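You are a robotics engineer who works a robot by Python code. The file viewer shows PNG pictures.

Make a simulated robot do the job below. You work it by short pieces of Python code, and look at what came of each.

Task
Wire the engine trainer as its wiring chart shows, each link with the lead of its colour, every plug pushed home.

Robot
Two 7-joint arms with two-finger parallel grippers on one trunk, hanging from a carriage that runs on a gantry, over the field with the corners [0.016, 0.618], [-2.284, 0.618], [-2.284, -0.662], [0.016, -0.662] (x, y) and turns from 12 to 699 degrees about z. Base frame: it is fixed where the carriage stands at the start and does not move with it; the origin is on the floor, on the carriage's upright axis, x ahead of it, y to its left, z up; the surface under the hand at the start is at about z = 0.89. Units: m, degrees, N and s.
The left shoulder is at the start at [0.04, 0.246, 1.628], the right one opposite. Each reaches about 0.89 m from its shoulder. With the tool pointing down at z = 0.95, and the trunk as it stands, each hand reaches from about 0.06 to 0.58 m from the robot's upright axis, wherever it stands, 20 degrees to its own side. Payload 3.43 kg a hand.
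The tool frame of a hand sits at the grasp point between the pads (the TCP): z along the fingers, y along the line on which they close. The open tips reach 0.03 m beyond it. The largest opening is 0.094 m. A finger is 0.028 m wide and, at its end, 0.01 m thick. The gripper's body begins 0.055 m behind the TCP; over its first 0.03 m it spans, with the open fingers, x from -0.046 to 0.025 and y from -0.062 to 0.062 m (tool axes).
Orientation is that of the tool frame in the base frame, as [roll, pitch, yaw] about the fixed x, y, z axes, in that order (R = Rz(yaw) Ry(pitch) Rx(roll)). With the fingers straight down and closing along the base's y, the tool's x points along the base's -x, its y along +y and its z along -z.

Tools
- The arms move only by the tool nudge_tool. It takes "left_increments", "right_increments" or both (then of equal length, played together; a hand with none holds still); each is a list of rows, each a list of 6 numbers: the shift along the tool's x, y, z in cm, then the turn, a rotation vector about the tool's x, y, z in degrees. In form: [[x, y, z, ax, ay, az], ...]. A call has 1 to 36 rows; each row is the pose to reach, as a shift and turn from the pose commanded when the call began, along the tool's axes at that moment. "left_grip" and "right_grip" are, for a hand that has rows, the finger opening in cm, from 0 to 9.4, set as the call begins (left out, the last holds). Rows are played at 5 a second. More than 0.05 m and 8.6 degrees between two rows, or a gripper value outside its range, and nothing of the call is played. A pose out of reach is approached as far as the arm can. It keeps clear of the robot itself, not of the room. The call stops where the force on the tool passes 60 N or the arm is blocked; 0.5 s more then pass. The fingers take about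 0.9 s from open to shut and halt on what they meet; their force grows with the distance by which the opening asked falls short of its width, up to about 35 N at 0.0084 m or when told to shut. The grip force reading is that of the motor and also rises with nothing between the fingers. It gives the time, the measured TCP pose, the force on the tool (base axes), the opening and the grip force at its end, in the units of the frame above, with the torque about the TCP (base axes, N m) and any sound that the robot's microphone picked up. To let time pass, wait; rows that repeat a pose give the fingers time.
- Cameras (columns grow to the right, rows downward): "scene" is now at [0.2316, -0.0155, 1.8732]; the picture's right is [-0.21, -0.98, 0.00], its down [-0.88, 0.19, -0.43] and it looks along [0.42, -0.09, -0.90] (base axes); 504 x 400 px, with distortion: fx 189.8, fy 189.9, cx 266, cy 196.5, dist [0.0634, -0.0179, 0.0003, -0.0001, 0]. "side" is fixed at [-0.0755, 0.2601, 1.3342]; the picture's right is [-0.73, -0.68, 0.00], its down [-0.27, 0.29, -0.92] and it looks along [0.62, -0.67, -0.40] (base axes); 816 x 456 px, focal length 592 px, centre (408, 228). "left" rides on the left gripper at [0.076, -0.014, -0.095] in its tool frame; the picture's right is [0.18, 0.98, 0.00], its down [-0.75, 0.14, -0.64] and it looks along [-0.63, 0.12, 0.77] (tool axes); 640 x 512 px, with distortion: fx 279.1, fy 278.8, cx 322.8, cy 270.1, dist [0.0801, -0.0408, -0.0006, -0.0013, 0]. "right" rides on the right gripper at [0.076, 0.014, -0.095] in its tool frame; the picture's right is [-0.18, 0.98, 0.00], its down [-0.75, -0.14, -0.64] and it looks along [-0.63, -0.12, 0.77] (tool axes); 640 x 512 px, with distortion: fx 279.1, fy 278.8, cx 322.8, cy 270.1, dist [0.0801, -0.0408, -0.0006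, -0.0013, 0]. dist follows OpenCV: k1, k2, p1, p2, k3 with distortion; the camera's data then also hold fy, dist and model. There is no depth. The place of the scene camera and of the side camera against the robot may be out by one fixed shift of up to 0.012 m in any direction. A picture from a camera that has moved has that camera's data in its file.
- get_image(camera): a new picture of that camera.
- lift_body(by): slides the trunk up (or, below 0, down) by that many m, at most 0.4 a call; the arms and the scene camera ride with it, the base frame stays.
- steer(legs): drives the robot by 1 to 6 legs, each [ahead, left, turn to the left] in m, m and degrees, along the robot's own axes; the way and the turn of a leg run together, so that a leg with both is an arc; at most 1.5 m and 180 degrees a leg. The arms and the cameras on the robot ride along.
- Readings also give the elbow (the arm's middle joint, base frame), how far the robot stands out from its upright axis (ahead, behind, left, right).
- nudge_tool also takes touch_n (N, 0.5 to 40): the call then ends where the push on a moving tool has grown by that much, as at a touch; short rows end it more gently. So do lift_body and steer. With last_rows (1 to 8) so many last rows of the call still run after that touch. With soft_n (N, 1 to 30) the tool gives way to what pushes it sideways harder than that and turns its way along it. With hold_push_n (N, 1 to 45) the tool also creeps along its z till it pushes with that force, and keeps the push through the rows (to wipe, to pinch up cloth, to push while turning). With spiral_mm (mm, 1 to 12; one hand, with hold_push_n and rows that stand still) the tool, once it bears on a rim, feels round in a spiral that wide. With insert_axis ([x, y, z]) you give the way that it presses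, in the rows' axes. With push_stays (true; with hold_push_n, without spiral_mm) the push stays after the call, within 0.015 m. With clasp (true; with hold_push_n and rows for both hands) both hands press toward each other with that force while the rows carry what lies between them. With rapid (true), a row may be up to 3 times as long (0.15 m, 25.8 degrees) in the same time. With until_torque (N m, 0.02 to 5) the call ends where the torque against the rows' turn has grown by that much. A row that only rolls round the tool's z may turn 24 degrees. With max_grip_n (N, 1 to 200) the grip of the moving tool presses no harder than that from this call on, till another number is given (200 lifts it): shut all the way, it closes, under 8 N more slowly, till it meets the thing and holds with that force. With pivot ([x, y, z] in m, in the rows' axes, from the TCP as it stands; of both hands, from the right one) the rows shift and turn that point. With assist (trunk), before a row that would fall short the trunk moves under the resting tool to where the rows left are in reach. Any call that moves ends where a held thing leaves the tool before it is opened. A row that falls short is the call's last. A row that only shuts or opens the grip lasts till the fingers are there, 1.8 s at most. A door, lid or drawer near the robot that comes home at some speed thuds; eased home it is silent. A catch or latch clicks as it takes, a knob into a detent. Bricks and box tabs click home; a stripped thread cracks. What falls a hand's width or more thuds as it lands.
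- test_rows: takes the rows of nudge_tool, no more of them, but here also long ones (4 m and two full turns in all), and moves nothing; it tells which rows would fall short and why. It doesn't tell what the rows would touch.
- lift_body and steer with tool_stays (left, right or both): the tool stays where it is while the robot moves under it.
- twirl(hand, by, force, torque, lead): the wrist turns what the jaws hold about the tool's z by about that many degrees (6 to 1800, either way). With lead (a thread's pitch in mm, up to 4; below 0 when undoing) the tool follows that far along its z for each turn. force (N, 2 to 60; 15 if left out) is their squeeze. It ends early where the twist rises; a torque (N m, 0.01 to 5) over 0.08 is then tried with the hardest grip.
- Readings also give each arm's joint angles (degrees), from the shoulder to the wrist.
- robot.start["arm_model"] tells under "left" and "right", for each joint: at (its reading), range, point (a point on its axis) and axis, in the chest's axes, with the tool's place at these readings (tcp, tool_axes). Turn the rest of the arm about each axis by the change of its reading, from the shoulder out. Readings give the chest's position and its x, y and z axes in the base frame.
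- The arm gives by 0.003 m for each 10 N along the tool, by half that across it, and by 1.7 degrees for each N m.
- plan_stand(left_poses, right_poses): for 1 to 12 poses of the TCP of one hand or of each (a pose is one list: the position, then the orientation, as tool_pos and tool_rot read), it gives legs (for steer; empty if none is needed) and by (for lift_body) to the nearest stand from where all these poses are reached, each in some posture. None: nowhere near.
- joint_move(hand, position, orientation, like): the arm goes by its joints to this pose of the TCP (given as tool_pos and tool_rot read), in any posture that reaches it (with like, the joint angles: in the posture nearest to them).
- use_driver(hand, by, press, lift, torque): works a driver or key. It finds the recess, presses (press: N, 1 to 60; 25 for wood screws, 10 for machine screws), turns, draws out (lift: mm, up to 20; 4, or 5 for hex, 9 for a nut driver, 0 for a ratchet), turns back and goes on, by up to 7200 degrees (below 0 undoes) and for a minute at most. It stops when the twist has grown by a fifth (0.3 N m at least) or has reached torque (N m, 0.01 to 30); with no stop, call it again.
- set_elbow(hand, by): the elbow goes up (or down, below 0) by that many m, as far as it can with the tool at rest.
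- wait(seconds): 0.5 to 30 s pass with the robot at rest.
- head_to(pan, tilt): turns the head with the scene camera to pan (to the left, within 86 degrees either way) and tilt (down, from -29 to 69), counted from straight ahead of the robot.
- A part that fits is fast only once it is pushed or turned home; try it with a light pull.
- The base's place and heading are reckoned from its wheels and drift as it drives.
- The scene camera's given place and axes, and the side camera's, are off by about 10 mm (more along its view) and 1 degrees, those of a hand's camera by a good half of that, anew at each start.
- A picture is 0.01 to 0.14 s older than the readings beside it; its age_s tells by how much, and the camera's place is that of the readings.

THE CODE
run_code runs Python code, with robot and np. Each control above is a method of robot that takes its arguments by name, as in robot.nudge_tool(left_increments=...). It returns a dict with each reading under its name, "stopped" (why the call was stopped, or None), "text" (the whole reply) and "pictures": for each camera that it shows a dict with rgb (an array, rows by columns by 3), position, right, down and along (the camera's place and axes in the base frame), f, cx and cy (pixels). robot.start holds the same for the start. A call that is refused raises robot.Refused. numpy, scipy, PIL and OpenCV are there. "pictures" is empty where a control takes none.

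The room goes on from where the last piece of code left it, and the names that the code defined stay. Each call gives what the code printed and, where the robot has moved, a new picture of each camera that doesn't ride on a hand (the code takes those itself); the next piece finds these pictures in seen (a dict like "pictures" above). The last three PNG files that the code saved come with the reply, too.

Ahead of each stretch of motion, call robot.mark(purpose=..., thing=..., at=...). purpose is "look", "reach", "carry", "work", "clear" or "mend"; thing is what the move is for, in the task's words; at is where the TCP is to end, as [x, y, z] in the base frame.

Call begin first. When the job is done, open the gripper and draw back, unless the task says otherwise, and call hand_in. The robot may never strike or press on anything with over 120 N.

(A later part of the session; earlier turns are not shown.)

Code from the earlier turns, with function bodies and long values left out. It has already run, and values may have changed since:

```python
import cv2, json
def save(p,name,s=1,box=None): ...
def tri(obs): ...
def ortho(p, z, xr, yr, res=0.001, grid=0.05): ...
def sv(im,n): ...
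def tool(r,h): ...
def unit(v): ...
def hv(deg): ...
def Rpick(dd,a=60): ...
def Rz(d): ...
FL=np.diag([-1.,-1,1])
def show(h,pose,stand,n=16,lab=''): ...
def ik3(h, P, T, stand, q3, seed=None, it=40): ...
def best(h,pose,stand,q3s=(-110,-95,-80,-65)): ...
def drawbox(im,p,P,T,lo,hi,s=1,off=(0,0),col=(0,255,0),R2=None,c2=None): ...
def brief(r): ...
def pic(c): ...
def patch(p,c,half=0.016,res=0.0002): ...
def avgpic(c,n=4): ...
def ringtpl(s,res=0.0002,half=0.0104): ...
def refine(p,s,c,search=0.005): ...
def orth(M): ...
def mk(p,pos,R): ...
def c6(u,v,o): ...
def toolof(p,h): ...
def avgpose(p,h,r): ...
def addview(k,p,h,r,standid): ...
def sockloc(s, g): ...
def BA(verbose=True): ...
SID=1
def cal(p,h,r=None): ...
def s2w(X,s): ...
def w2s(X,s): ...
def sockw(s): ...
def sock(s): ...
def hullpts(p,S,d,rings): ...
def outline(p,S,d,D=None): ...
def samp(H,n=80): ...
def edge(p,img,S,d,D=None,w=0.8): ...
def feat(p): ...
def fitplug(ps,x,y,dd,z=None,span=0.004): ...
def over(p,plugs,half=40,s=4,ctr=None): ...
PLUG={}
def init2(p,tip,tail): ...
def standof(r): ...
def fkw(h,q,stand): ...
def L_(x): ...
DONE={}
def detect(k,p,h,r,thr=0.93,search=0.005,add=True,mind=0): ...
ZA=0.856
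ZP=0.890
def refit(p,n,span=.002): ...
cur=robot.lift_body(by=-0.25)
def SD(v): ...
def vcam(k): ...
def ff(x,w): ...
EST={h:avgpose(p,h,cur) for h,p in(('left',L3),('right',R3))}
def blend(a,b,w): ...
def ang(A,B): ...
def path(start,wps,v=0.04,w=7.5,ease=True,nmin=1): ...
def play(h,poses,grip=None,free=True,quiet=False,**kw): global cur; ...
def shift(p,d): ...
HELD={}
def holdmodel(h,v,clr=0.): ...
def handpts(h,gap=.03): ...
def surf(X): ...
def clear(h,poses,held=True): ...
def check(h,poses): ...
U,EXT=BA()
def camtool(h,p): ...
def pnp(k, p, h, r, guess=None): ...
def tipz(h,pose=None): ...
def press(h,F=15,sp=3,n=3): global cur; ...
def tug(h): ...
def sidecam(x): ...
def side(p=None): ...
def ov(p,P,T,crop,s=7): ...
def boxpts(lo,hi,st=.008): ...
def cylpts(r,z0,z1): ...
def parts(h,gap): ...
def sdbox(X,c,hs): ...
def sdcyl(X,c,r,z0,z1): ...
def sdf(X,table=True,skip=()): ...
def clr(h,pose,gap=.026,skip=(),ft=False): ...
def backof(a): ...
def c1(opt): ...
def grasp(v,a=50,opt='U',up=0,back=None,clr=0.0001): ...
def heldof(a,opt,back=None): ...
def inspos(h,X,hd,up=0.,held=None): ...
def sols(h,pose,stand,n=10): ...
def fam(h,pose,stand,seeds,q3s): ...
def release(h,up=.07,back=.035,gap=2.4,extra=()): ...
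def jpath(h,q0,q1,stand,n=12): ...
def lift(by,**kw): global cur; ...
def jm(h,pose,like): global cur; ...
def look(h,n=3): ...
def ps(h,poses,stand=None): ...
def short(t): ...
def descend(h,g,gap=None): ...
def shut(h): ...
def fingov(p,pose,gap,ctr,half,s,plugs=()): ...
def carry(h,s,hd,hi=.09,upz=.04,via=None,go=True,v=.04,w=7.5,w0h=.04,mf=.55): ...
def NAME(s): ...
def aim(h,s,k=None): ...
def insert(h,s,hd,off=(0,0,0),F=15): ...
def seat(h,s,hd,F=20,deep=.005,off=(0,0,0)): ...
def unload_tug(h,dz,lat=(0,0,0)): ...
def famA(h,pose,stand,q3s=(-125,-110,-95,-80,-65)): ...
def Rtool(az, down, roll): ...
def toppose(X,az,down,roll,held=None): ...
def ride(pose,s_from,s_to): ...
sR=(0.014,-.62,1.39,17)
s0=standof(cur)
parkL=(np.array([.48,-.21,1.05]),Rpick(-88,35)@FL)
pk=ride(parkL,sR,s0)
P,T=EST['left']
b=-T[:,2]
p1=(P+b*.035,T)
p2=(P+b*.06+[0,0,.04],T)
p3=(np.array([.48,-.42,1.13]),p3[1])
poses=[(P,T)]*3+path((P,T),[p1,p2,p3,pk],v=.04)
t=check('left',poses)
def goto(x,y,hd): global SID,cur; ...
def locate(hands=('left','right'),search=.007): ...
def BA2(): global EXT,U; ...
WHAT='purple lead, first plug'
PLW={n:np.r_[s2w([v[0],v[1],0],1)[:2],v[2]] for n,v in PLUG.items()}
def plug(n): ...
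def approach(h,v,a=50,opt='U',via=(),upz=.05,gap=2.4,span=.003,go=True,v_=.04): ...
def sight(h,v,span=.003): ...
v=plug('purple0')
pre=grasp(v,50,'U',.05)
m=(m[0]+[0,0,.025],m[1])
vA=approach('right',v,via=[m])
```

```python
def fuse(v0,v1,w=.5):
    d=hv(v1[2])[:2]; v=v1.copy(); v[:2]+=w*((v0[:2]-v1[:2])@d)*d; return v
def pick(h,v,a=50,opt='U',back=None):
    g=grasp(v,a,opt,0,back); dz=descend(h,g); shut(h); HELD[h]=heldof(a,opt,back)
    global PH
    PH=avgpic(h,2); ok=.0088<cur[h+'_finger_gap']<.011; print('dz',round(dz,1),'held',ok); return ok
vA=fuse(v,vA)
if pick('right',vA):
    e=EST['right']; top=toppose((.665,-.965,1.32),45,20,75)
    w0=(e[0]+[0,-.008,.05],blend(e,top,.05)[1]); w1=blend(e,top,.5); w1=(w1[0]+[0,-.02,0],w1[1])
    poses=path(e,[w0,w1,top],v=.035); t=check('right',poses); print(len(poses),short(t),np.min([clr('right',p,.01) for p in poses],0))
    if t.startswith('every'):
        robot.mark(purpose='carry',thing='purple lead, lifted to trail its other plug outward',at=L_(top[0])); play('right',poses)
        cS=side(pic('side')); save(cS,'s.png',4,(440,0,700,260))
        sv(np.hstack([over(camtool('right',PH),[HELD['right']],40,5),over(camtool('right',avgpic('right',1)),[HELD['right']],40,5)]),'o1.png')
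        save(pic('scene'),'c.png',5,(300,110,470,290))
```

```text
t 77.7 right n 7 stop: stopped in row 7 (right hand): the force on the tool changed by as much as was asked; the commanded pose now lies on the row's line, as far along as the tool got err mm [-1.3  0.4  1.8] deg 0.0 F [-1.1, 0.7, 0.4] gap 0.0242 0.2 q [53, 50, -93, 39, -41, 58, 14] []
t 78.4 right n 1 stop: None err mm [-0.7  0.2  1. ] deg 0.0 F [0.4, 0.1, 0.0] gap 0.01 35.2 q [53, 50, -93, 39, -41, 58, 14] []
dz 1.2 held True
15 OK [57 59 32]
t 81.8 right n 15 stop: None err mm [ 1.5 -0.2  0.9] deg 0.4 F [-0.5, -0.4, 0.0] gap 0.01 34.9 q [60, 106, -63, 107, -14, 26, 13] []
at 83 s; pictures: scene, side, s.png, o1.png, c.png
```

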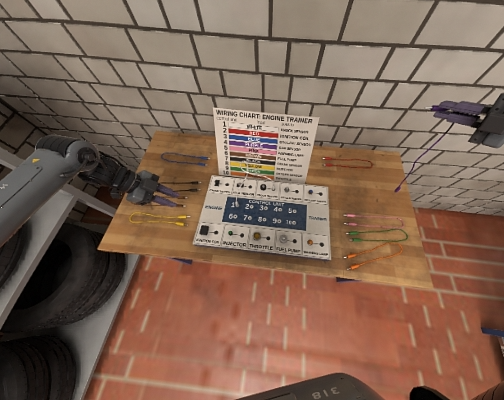

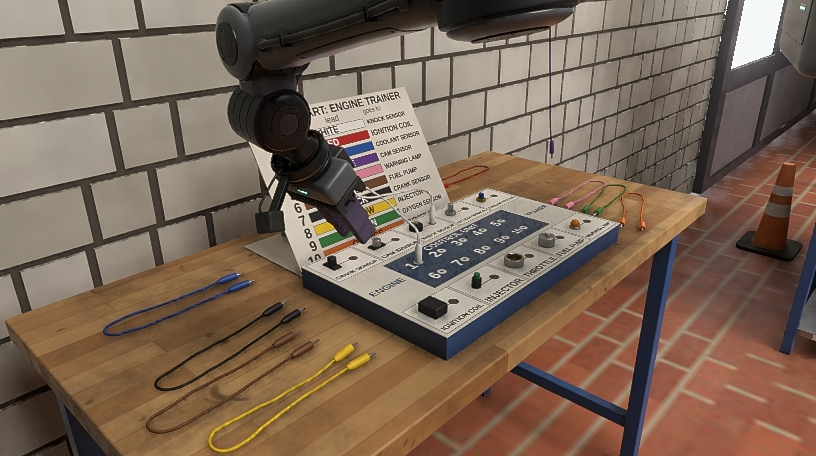

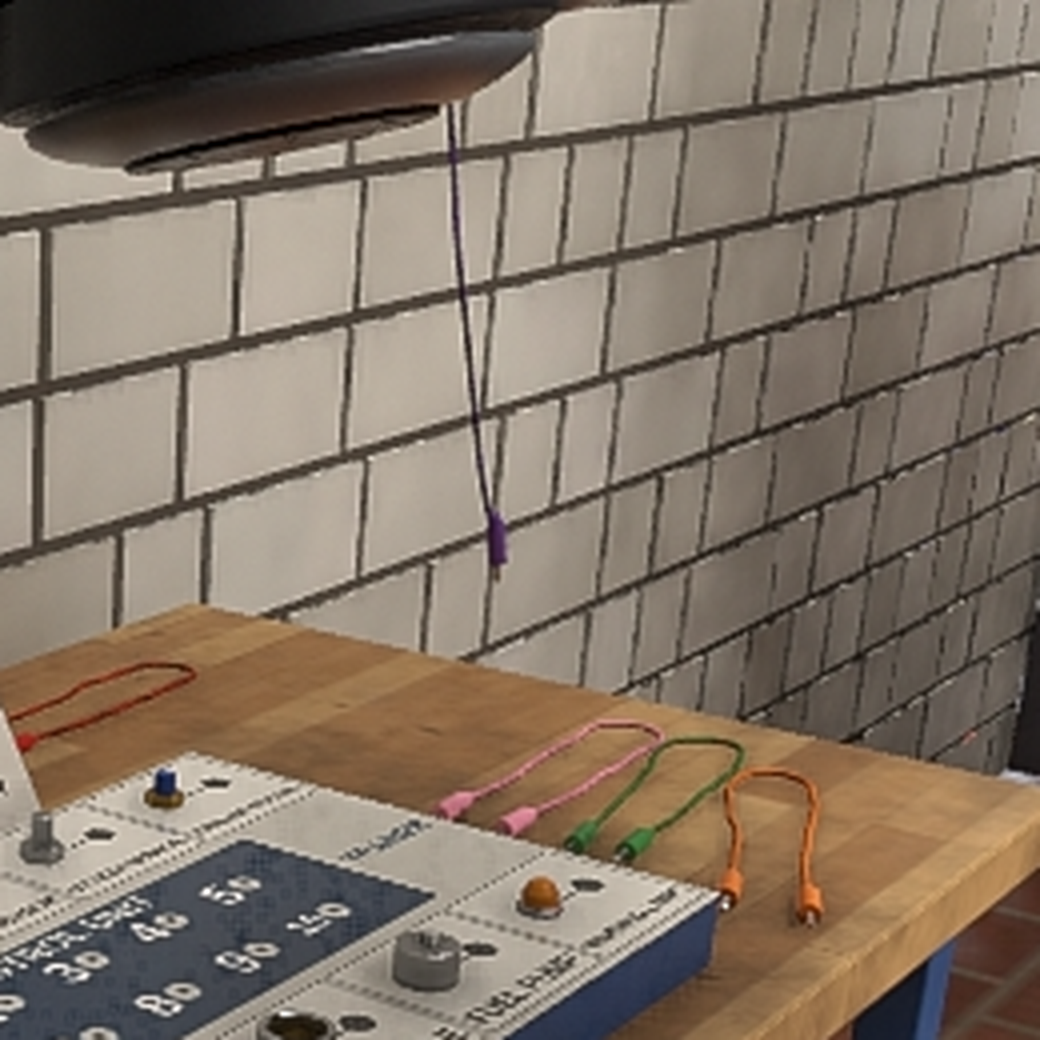

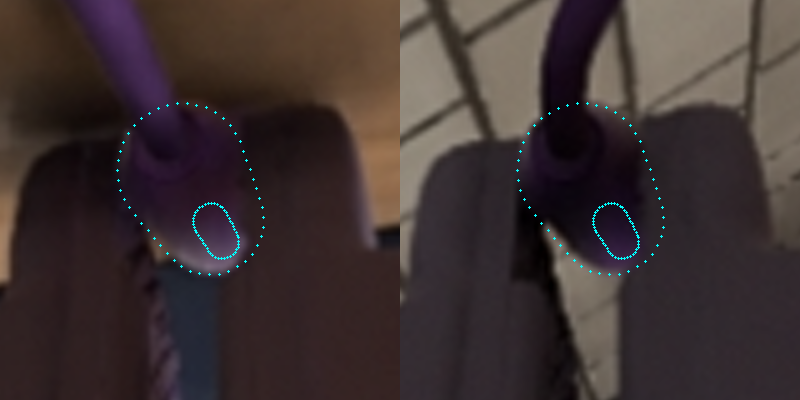

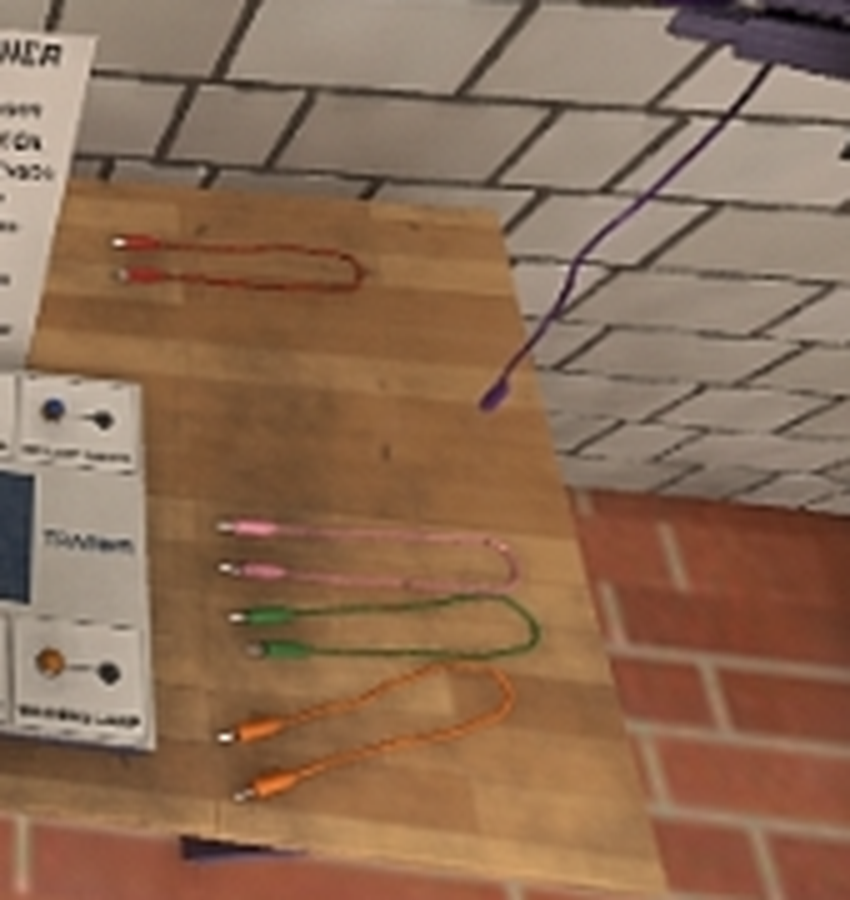

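```python
Cs=pic('scene'); print(tri([(cS,np.array([440+497/4,580/4])),(Cs,np.array([300+482/5,110+410/5]))]))
def tailof(h,pose): S,d=HELD[h]; return pose[0]+pose[1]@(S-.036*d)
def attail(h,X,T): S,d=HELD[h]; return np.array(X)-T@(S-.036*d),T
def lay(h,s,hd,way,upz=.036,v=.035,go=True,fr=None):
    X=sock(s); X[2]=ZP; tg=inspos(h,X,hd,upz); e=EST[h]; fr=fr or np.linspace(0,1,len(way)+2)[1:-1]
    poses=path(e,[attail(h,w,blend(e,tg,f)[1]) for w,f in zip(way,fr)]+[tg],v=v,w=7)
    t=check(h,poses[:35]+[inspos(h,X,hd,0)]); cl=np.array([clr(h,p,.01) for p in poses])
    tips=np.array([P+T@(HELD[h][0]+.015*HELD[h][1]) for P,T in poses])
    print(len(poses),short(t),'hand clear',cl.min(0),'pin clear',np.round(sdf(tips)*1000).astype(int).tolist())
    if go and t.startswith('every') and cl.min()>3:
        robot.mark(purpose='carry',thing=WHAT+' to '+NAME(s),at=L_(tg[0])); play(h,poses); return True
if lay('right','4',195,[(.66,-.945,1.23),(.62,-.85,1.115),(.575,-.73,1.015)],fr=[.15,.42,.72]):
    p,w=aim('right','4'); cS=side(); cL=look('left')
    sv(np.hstack([over(camtool('right',p),[HELD['right']],40,5),over(cS,[w],25,8),over(cL,[w],25,8)]),'o1.png'); save(p,'r.png',2,(0,0,640,400))
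    save(cS,'s.png',4,(440,110,700,260))
```

```text
(array([ 0.6253, -1.0561,  0.9502]), [array([-2.7, -0.8]), array([0.8, 1.6])])
18 OK hand clear [ 39  63 163] pin clear [270, 272, 276, 275, 256, 237, 218, 187, 156, 127, 102, 83, 74, 62, 47, 34, 25, 21]
t 91.1 right n 18 stop: None err mm [ 0.9  2.4 -0.6] deg 0.2 F [0.2, -0.1, -0.3] gap 0.01 35.0 q [47, 41, -81, 110, -36, -68, -62] []
x [('2', [1.5, -0.4]), ('3', [1.4, -0.4]), ('5', [1.3, -0.4]), ('6', [1.6, -0.5]), ('7', [1.5, -0.4]), ('8', [1.4, -0.3]), ('crank', [1.4, -1.1]), ('cam', [1.4, -0.8]), ('oxy', [1.3, -0.5])]
pnp shift mm [-1.15  0.84 -0.25] deg [0.04 0.   0.09] rms px 0.04
tip - socket mm [-1.   1.3 21.1] lean deg 0.1
at 91 s; pictures: scene, side, o1.png, r.png, s.png
```

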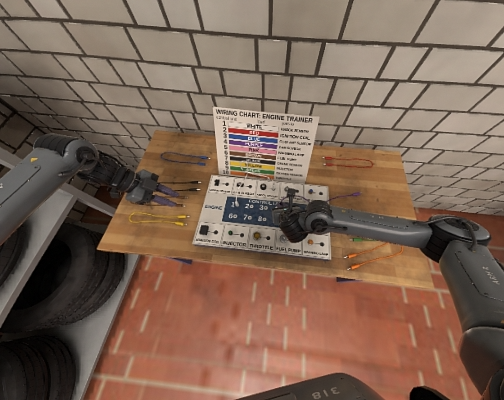

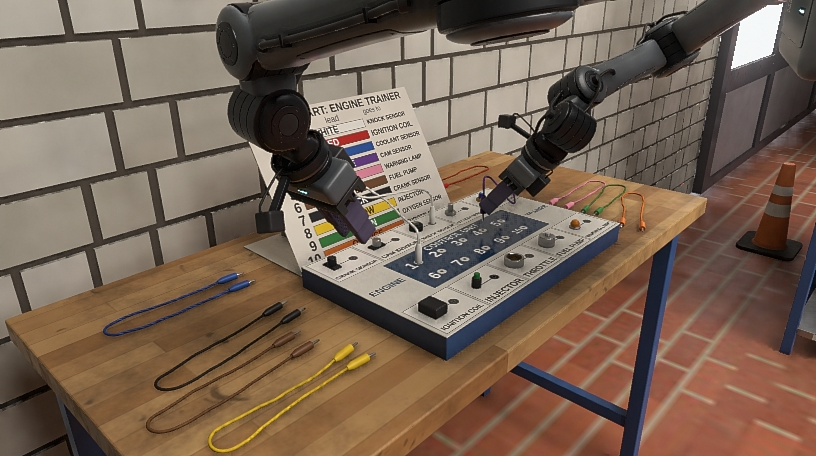

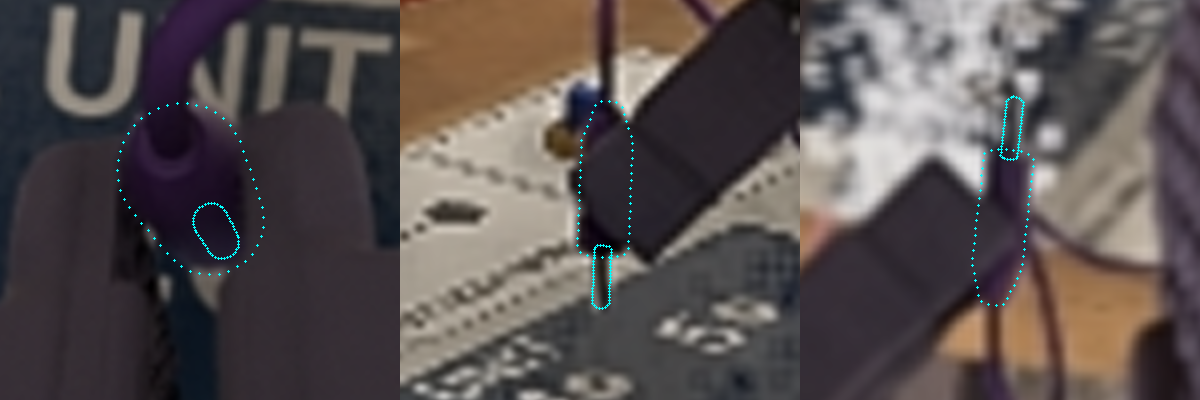

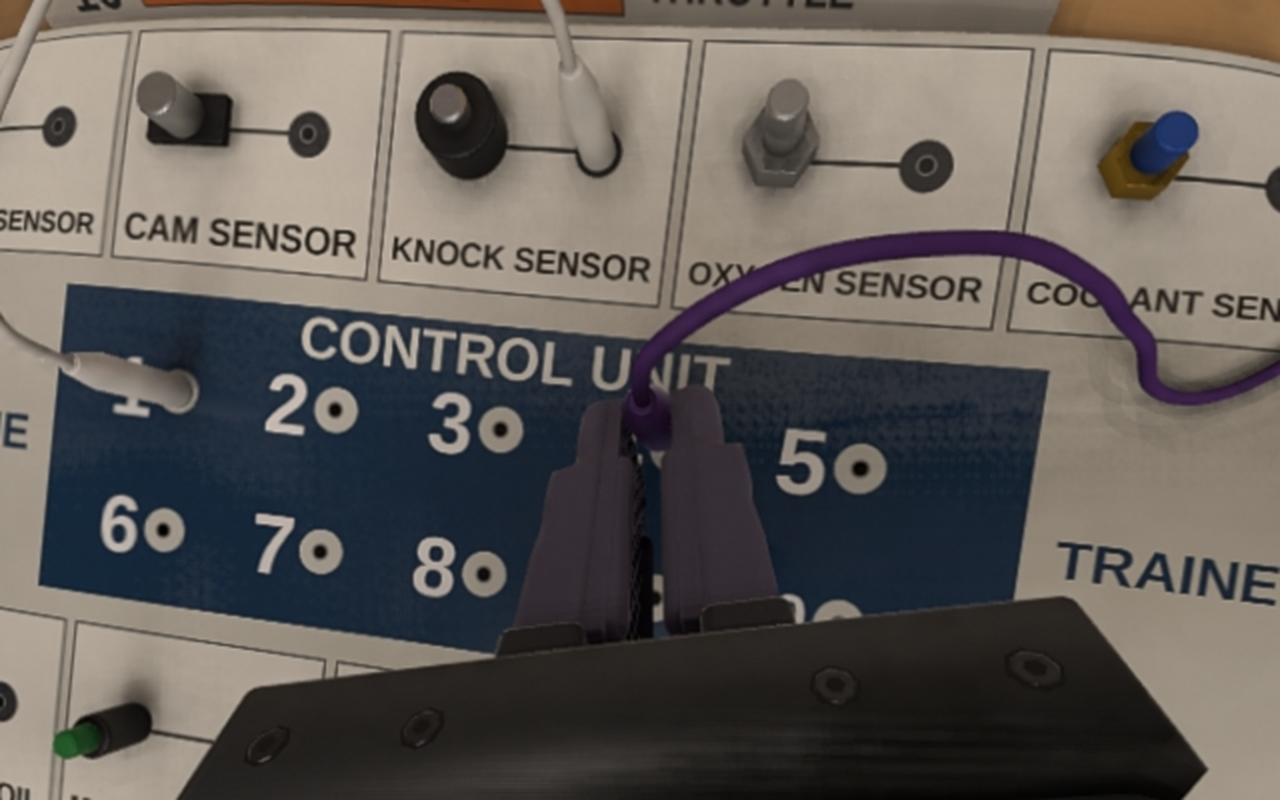

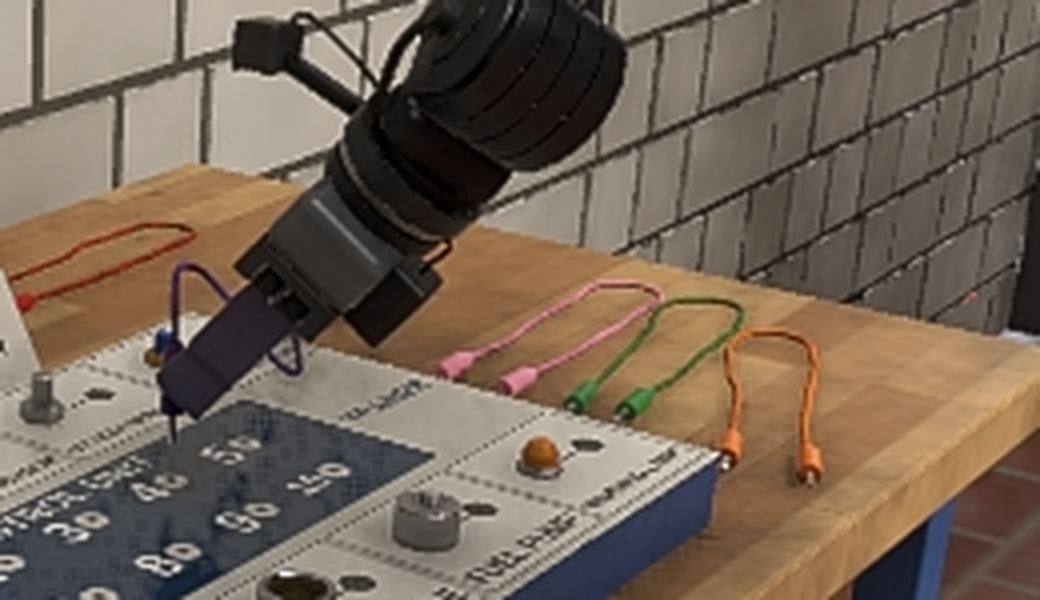

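```python
def insert(h,s,hd,off=(0,0,0),F=21):
    X=sock(s)+off; X[2]=ZP
    robot.mark(purpose='work',thing=WHAT+' into '+NAME(s),at=L_(inspos(h,X,hd,0)[0]))
    z0=tipz(h,EST[h]); poses=[inspos(h,X,hd,u) for u in(z0-.35*(z0-.0165),z0-.75*(z0-.0165),.018,.0165)]
    play(h,poses,touch_n=5)
    press(h,F)
    ok='snap' in str(cur.get('heard','')) and abs(tipz(h))<.005
    p=avgpic(h,2); P,T=pnp('x',p,h,cur); EST[h]=(P,T); e=P+T@HELD[h][0]-sock(s)*[1,1,0]-[0,0,ZP]
    print('seated: shoulder - socket mm',np.round(e*1000,1),'in tool y',round(float(e@T[:,1])*1000,2))
    if ok:
        tug(h); ok=bool(cur['stopped']); EST[h]=(P,T)
    if ok: DONE[s]=WHAT.split()[0]
    return ok
ok=insert('right','4',195); print(ok)
# the scene camera against the panel
def scene():
    p=avgpic('scene',3); return p
Cs=scene(); sv(ortho(Cs,ZA,(0.3,0.9),(-1.2,-0.6),0.0008),'o1.png')
```

```text
t 92.6 right n 4 stop: None err mm [ 0.4 -1.7  0.6] deg 0.2 F [0.0, -0.5, 0.2] gap 0.01 35.1 q [49, 41, -87, 108, -28, -66, -65] []
t 98.8 press: stopped in row 3 (right hand): it sank and bears again, or is held from two sides; the commanded pose is now the measured one F [1.7, 0.7, -0.7] tq [0.03, -0.03, -0.03] gap 0.01 shoulder mm 0.5 {'left_mean force': [0.1, -0.05, 0.02], 'right_mean force': [-1.95, -0.89, 6.6], 'the right tool went since the first touch': [-0.001, 0.0006, -0.0076], 'heard': 'snap', 'stopped in row 3 (right hand)': 'it sank and bears again, or is held from two sides; the commanded pose is now the measured one'}
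x [('2', [0.9, -0.3]), ('3', [1.0, -0.2]), ('5', [1.1, -0.3]), ('6', [1.0, -0.5]), ('7', [1.0, -0.4]), ('8', [1.0, -0.2]), ('cam', [0.9, -0.5]), ('oxy', [1.2, -0.2])]
pnp shift mm [-1.07  0.2  -0.1 ] deg [ 0.09 -0.03 -0.02] rms px 0.06
seated: shoulder - socket mm [ 0.6  0.2 -0.4] in tool y -0.04
t 100.1 tug: stopped in row 4 (right hand): the force on the tool changed by as much as was asked; the commanded pose now lies on the row's line, as far along as the tool got F [0.4, 0.1, 0.3] shoulder mm 0.5 {}
True
at 100 s; pictures: scene, side, o1.png
```

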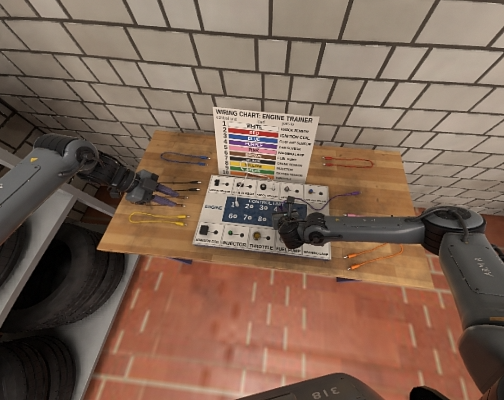

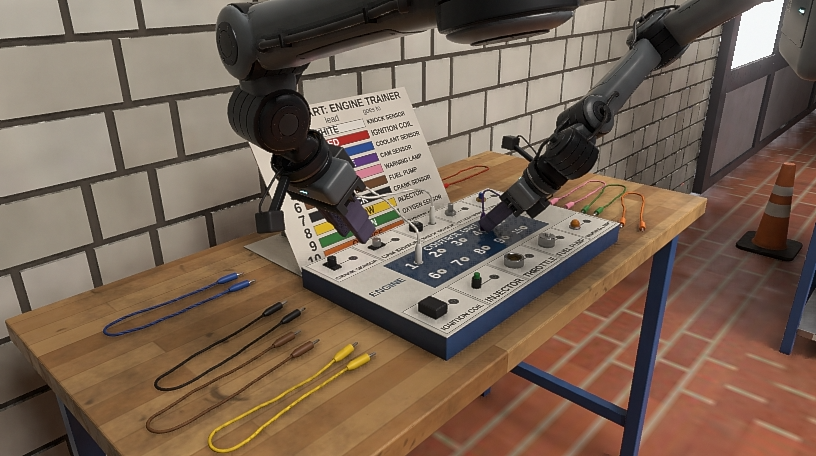

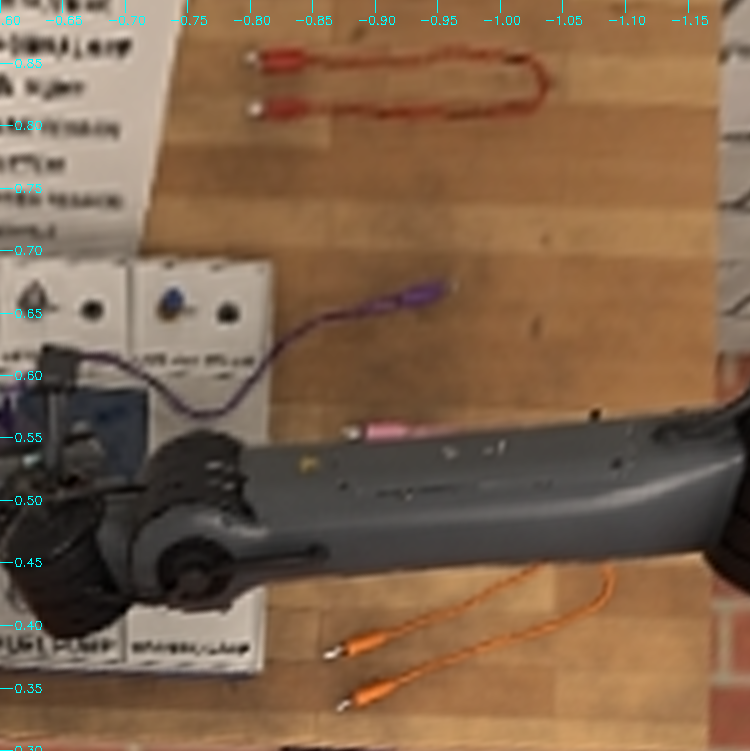

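```python
def outway(h,back=.035,up=.04):
    P,T=EST[h]; b=-T[:,2]; return [(P+b*back,T),(P+b*(back+.02)+[0,0,up],T)]
def relapp(h,v,a,opt,via=None,upz=.05,gap=2.4,span=.005,go=True,hi=.07,back=.035,up=.04):
    pre=grasp(v,a,opt,upz); g=grasp(v,a,opt); ow=outway(h,back,up)
    if via is None:
        m=blend(ow[1],pre,.55); via=[(np.array([m[0][0],m[0][1],max(ow[1][0][2],pre[0][2])+.015]),m[1])]
    p0=[EST[h]]*3+path(EST[h],ow+list(via)+[pre],v=.04,w=8); poses=p0
    t=check(h,poses[-35:]+[g]); cl=np.array([clr(h,p,ft=True) for p in poses[6:]])
    print(len(poses),short(t),'way',cl.min(0),'grasp',clr(h,g))
    if not(go and t.startswith('every') and cl.min()>3 and len(poses)<=36): return None
    robot.mark(purpose='reach',thing=WHAT,at=L_(g[0])); play(h,poses,grip=gap)
    return sight(h,v,span)
WHAT='purple lead, second plug'
v=np.array([.675,-.96,-73.])
for a in(48,50,53): print(a,clr('right',grasp(v,a,'T')),[clr('right',inspos('right',sock('cam'),hd,0,heldof(a,'T')),.022) for hd in(185,195,205)],famA('right',grasp(v,a,'T'),standof(cur),(-125,-105,-85,-65,-45))[:2])
relapp('right',v,52,'T',go=False)
```

```text
48 [60, 23, 106] [[2, 20, 40], [2, 26, 40], [2, 38, 40]] (np.float64(29.223107338967353), array([ 35.5303,  33.0065, -45.    ,  56.1013, -37.7396, -85.7769, -31.6006]))
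50 [58, 19, 102] [[2, 23, 45], [2, 27, 45], [2, 38, 45]] (np.float64(20.379876167010508), array([ 48.7302,  30.0086, -65.    ,  43.2952, -63.6201, -73.9026,  -0.2712]))
53 [55, 13, 95] [[3, 27, 51], [3, 31, 52], [3, 40, 52]] (np.float64(22.934501268430715), array([ 48.1097,  28.8348, -65.    ,  42.2892, -61.0655, -77.2182,  -1.9338]))
19 OK way [ 50  54 144] grasp [56, 15, 97]
at 100 s; pictures: scene, side
```

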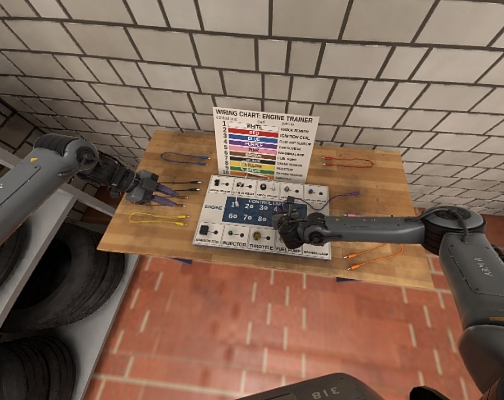

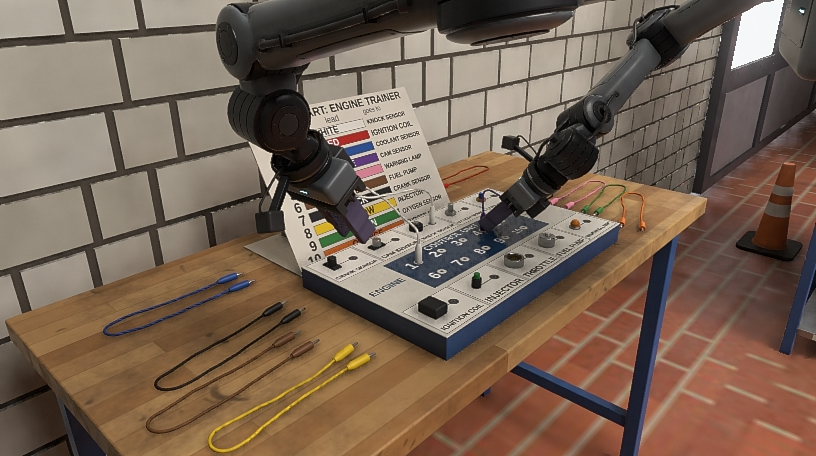

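```python
def release(h,back=.035,up=.04,gap=2.4):
    poses=[EST[h]]*3+path(EST[h],outway(h,back,up),v=.03,ease=False)
    robot.mark(purpose='clear',thing='plug pushed home',at=L_(poses[-1][0])); play(h,poses,grip=gap)
def over_to(h,v,a,opt,upz=.05,dz=.02,f=.55):
    pre=grasp(v,a,opt,upz); m=blend(EST[h],pre,f); return [(np.array([m[0][0],m[0][1],max(EST[h][0][2],pre[0][2])+dz]),m[1])]
release('right')
aB=51
vB=approach('right',v,aB,'T',via=over_to('right',v,aB,'T'),span=.008)
```

```text
t 102.4 right n 7 stop: None err mm [ 1.   0.6 -0.1] deg 0.4 F [-0.1, 0.4, -0.3] gap 0.0239 0.1 q [36, 43, -69, 122, -35, -79, -69] []
13 OK way [ 50  55 147] grasp [57, 17, 99]
t 105.4 right n 13 stop: None err mm [-1.  -2.2  0.8] deg 0.1 F [0.1, -0.3, 0.3] gap 0.0239 0.1 q [30, 36, -40, 70, -16, -96, -54] []
plug [  0.676   -0.9592 -72.9047] shift [1.  0.8 0.1]
at 105 s; pictures: scene, side, o1.png
```

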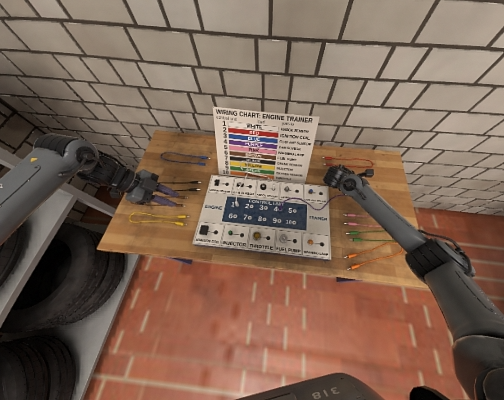

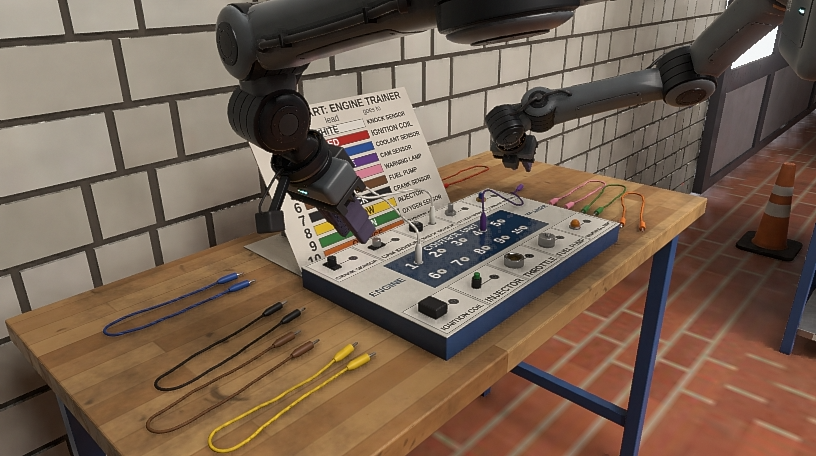

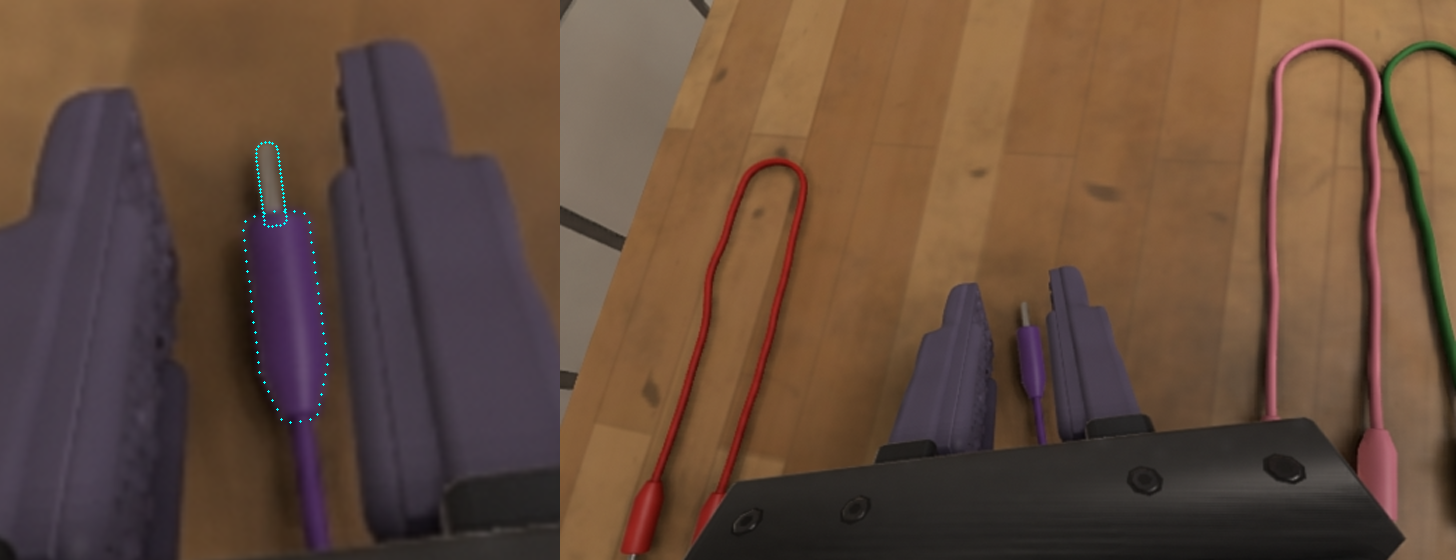

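```python
def viatip(h,s,hd,pts,fr):
    X=sock(s); tg=inspos(h,X,hd,.04); e=EST[h]; S,d=HELD[h]; o=[]
    for w,f in zip(pts,fr):
        T=blend(e,tg,f)[1]; o.append((np.array(w)-T@(S+.015*d),T))
    return o
def aimshow(h,s):
    p,w=aim(h,s); cS=side(); o='left' if h=='right' else 'right'; cO=look(o,2)
    sv(np.hstack([over(camtool(h,PH),[HELD[h]],50,4),over(camtool(h,p),[HELD[h]],50,4),over(cS,[w],25,8),over(cO,[w],25,8)]),'o1.png'); save(p,'r.png',2,(0,0,640,400))
    return p
if pick('right',vB,aB,'T'):
    via=viatip('right','cam',200,[(.645,-.85,.975),(.605,-.66,.985),(.615,-.50,.965)],[.35,.75,.97])
    if carry('right','cam',200,via=via,upz=.036): p=aimshow('right','cam')
```

```text
t 108.6 right n 7 stop: stopped in row 7 (right hand): the force on the tool changed by as much as was asked; the commanded pose now lies on the row's line, as far along as the tool got err mm [1.5 1.2 0.8] deg 0.1 F [0.0, 0.4, -0.8] gap 0.0239 0.1 q [33, 33, -47, 59, -14, -89, -51] []
t 109.3 right n 1 stop: None err mm [0.8 0.6 0. ] deg 0.1 F [0.6, -0.5, -0.4] gap 0.0098 35.2 q [33, 33, -48, 59, -14, -89, -51] []
dz 0.2 held True
20 OK hand clear [27 30 81] pin clear [19, 42, 66, 89, 108, 99, 90, 88, 76, 67, 67, 72, 70, 58, 59, 50, 54, 44, 34, 21]
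t 114.1 right n 20 stop: None err mm [-1.1  0.4 -0.2] deg 0.3 F [0.9, -0.6, 0.4] gap 0.0098 34.7 q [20, -8, -30, 78, 30, -60, -2] []
x [('crank', [0.9, -0.7]), ('cam', [1.0, -0.9])]
pnp shift mm [-1.13  1.06 -0.53] deg [-0.03  0.    0.09] rms px 0.01
tip - socket mm [-2.1  1.1 20.6] lean deg 0.2
at 114 s; pictures: scene, side, o1.png, r.png
```

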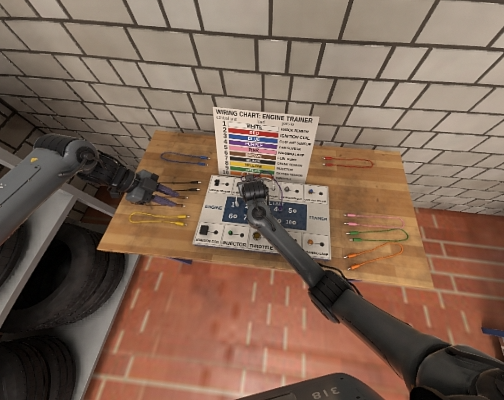

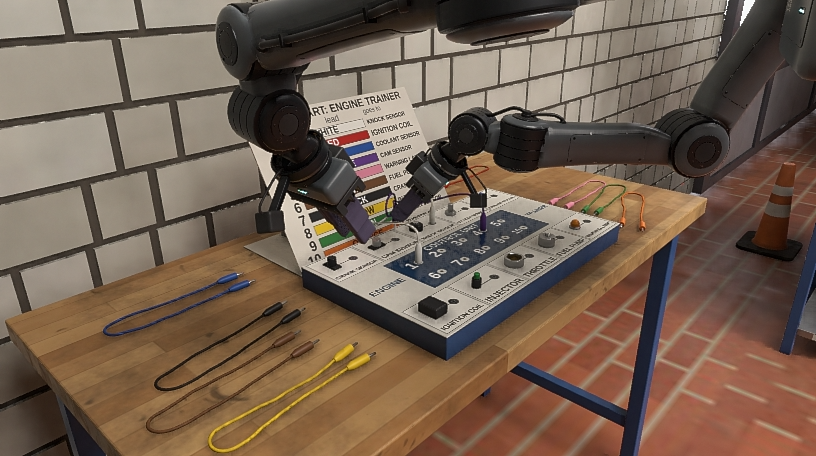

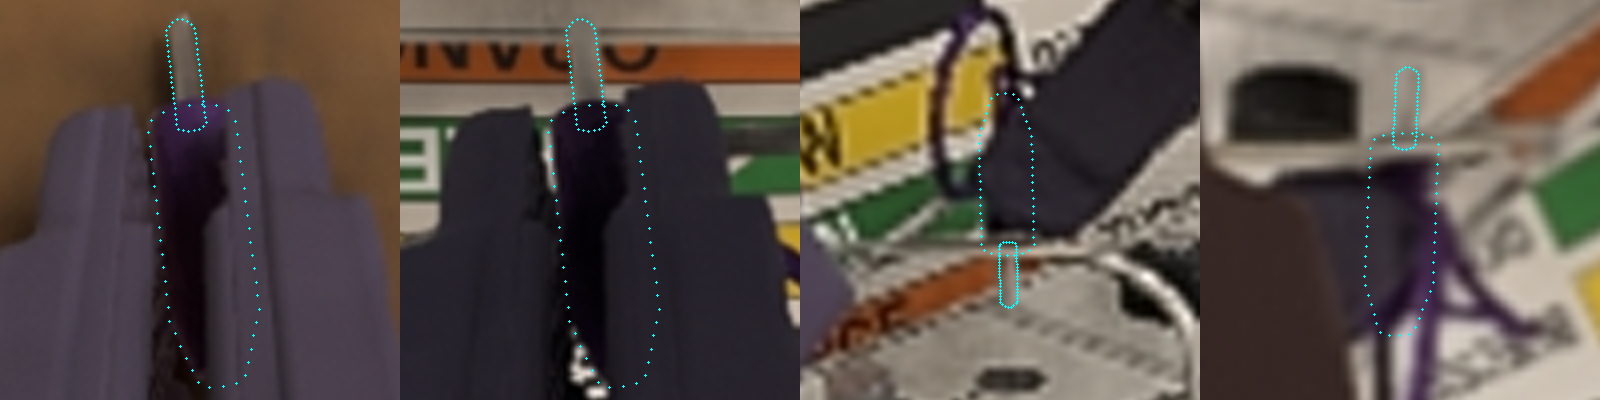

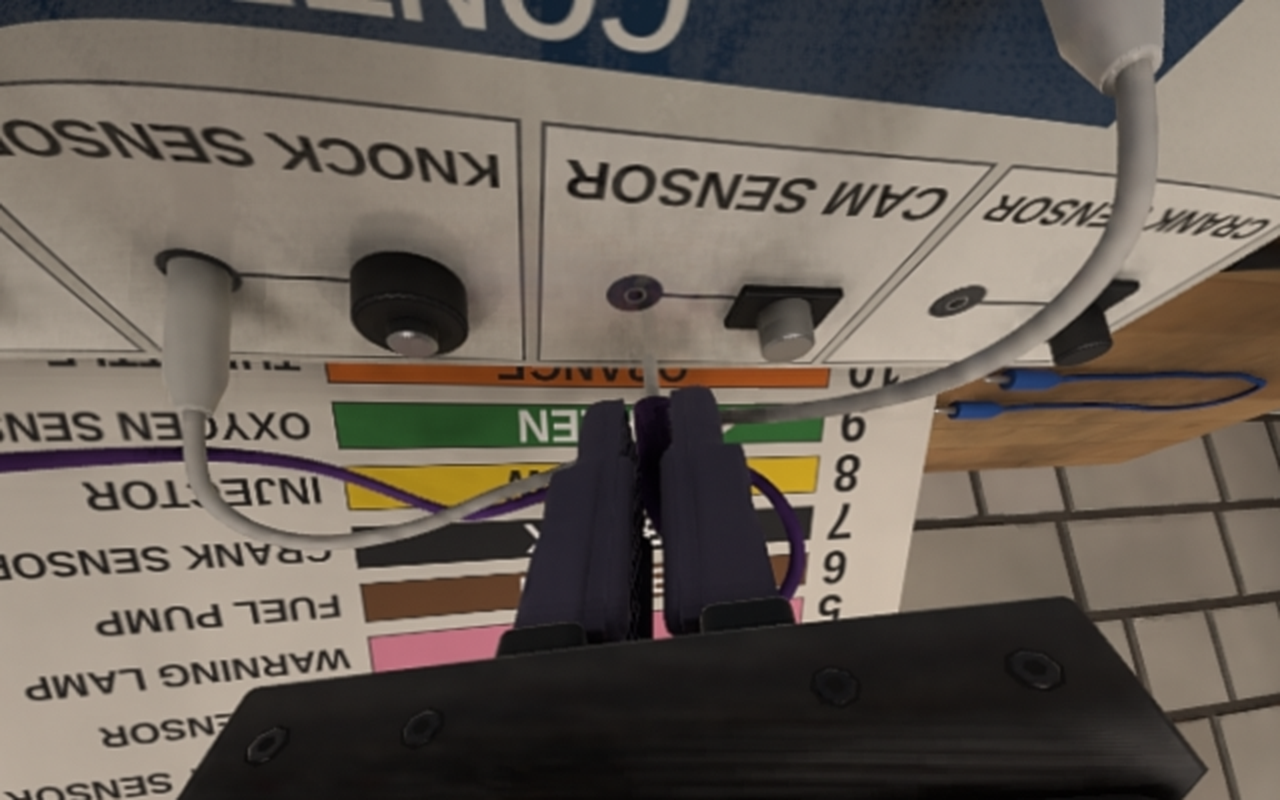

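```python
ok=insert('right','cam',200); print(ok)
save(avgpic('right',2),'r.png',2,(0,0,640,400)); save(side(),'s.png',4,(300,110,560,310))
```

```text
t 115.4 right n 4 stop: None err mm [ 1.2 -0.8  0.9] deg 0.4 F [0.5, -0.1, 0.2] gap 0.0098 35.2 q [19, -9, -29, 75, 28, -57, -1] []
t 120.5 press: stopped in row 3 (right hand): it sank and bears again, or is held from two sides; the commanded pose is now the measured one F [2.7, 0.8, 0.0] tq [-0.01, -0.04, 0.03] gap 0.0098 shoulder mm 0.5 {'left_mean force': [-0.11, 0.05, -0.16], 'right_mean force': [-2.65, -0.88, 7.78], 'the right tool went since the first touch': [-0.0006, -0.0012, -0.0154], 'heard': 'snap', 'stopped in row 3 (right hand)': 'it sank and bears again, or is held from two sides; the commanded pose is now the measured one'}
x []
seated: shoulder - socket mm [ 1.1 -0.6  0.4] in tool y -0.97
t 121.7 tug: None F [2.4, 0.0, 0.4] shoulder mm 0.5 {'right_mean force': [2.42, 0.44, -0.71]}
False
at 122 s; pictures: scene, side, r.png, s.png
```

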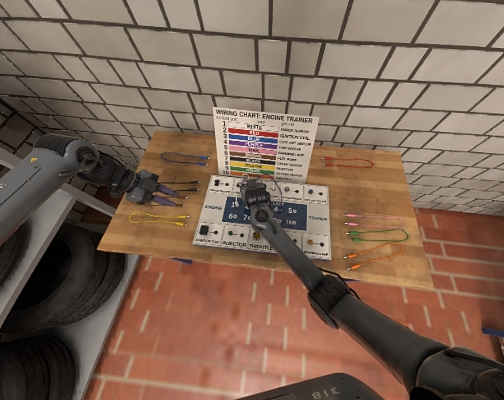

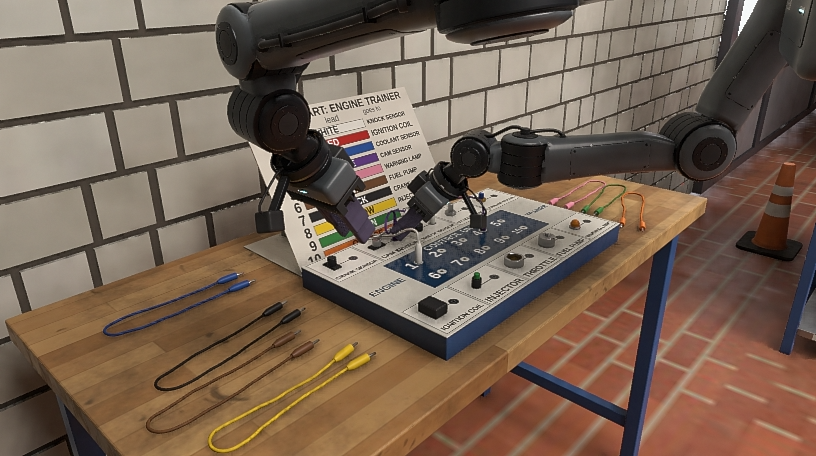

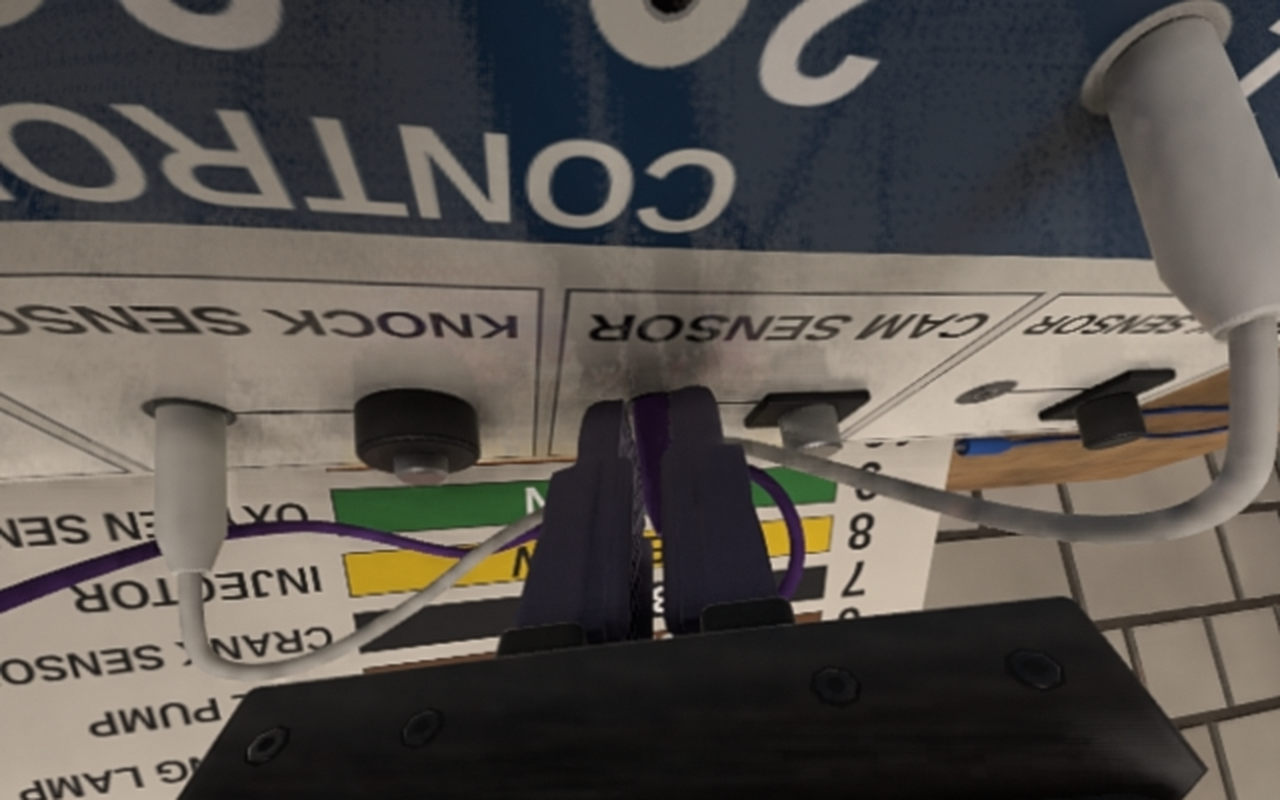

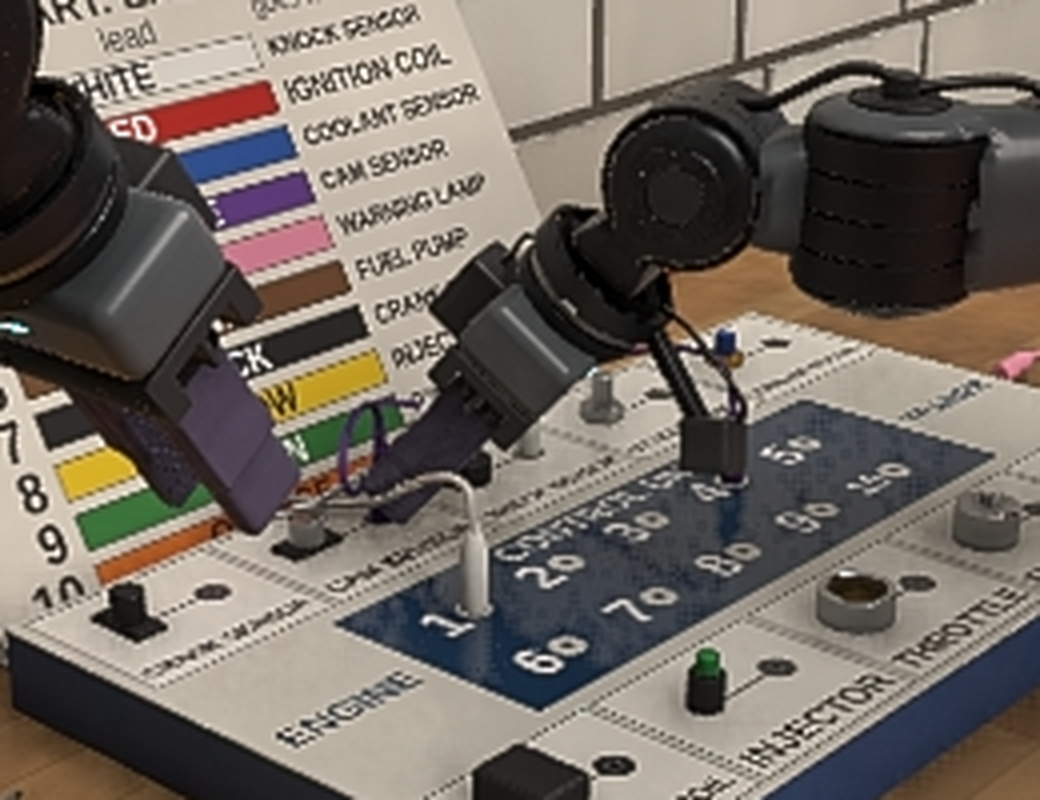

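```python
def tug(h,zs=(.0004,.0008,.0012,.0016,.002,.002)):
    e=EST[h]
    play(h,[shift(e,[0,0,z]) for z in zs],touch_n=3,free=False,quiet=True)
    print('t',cur['clock'],'tug:',(cur['stopped'] or 'NO STOP')[:18],'F',cur[h+'_wrist_force'],'shoulder mm',round(tipz(h)*1000,1),cur.get(h+'_mean force'),cur.get('heard'))
tug('right',(.0004,.0008,.0012,.0012))
if cur['stopped']: DONE['cam']='purple'
```

```text
t 123.0 tug: stopped in row 4 ( F [0.9, -0.5, 0.3] shoulder mm 0.4 None None
at 123 s; pictures: scene, side
```

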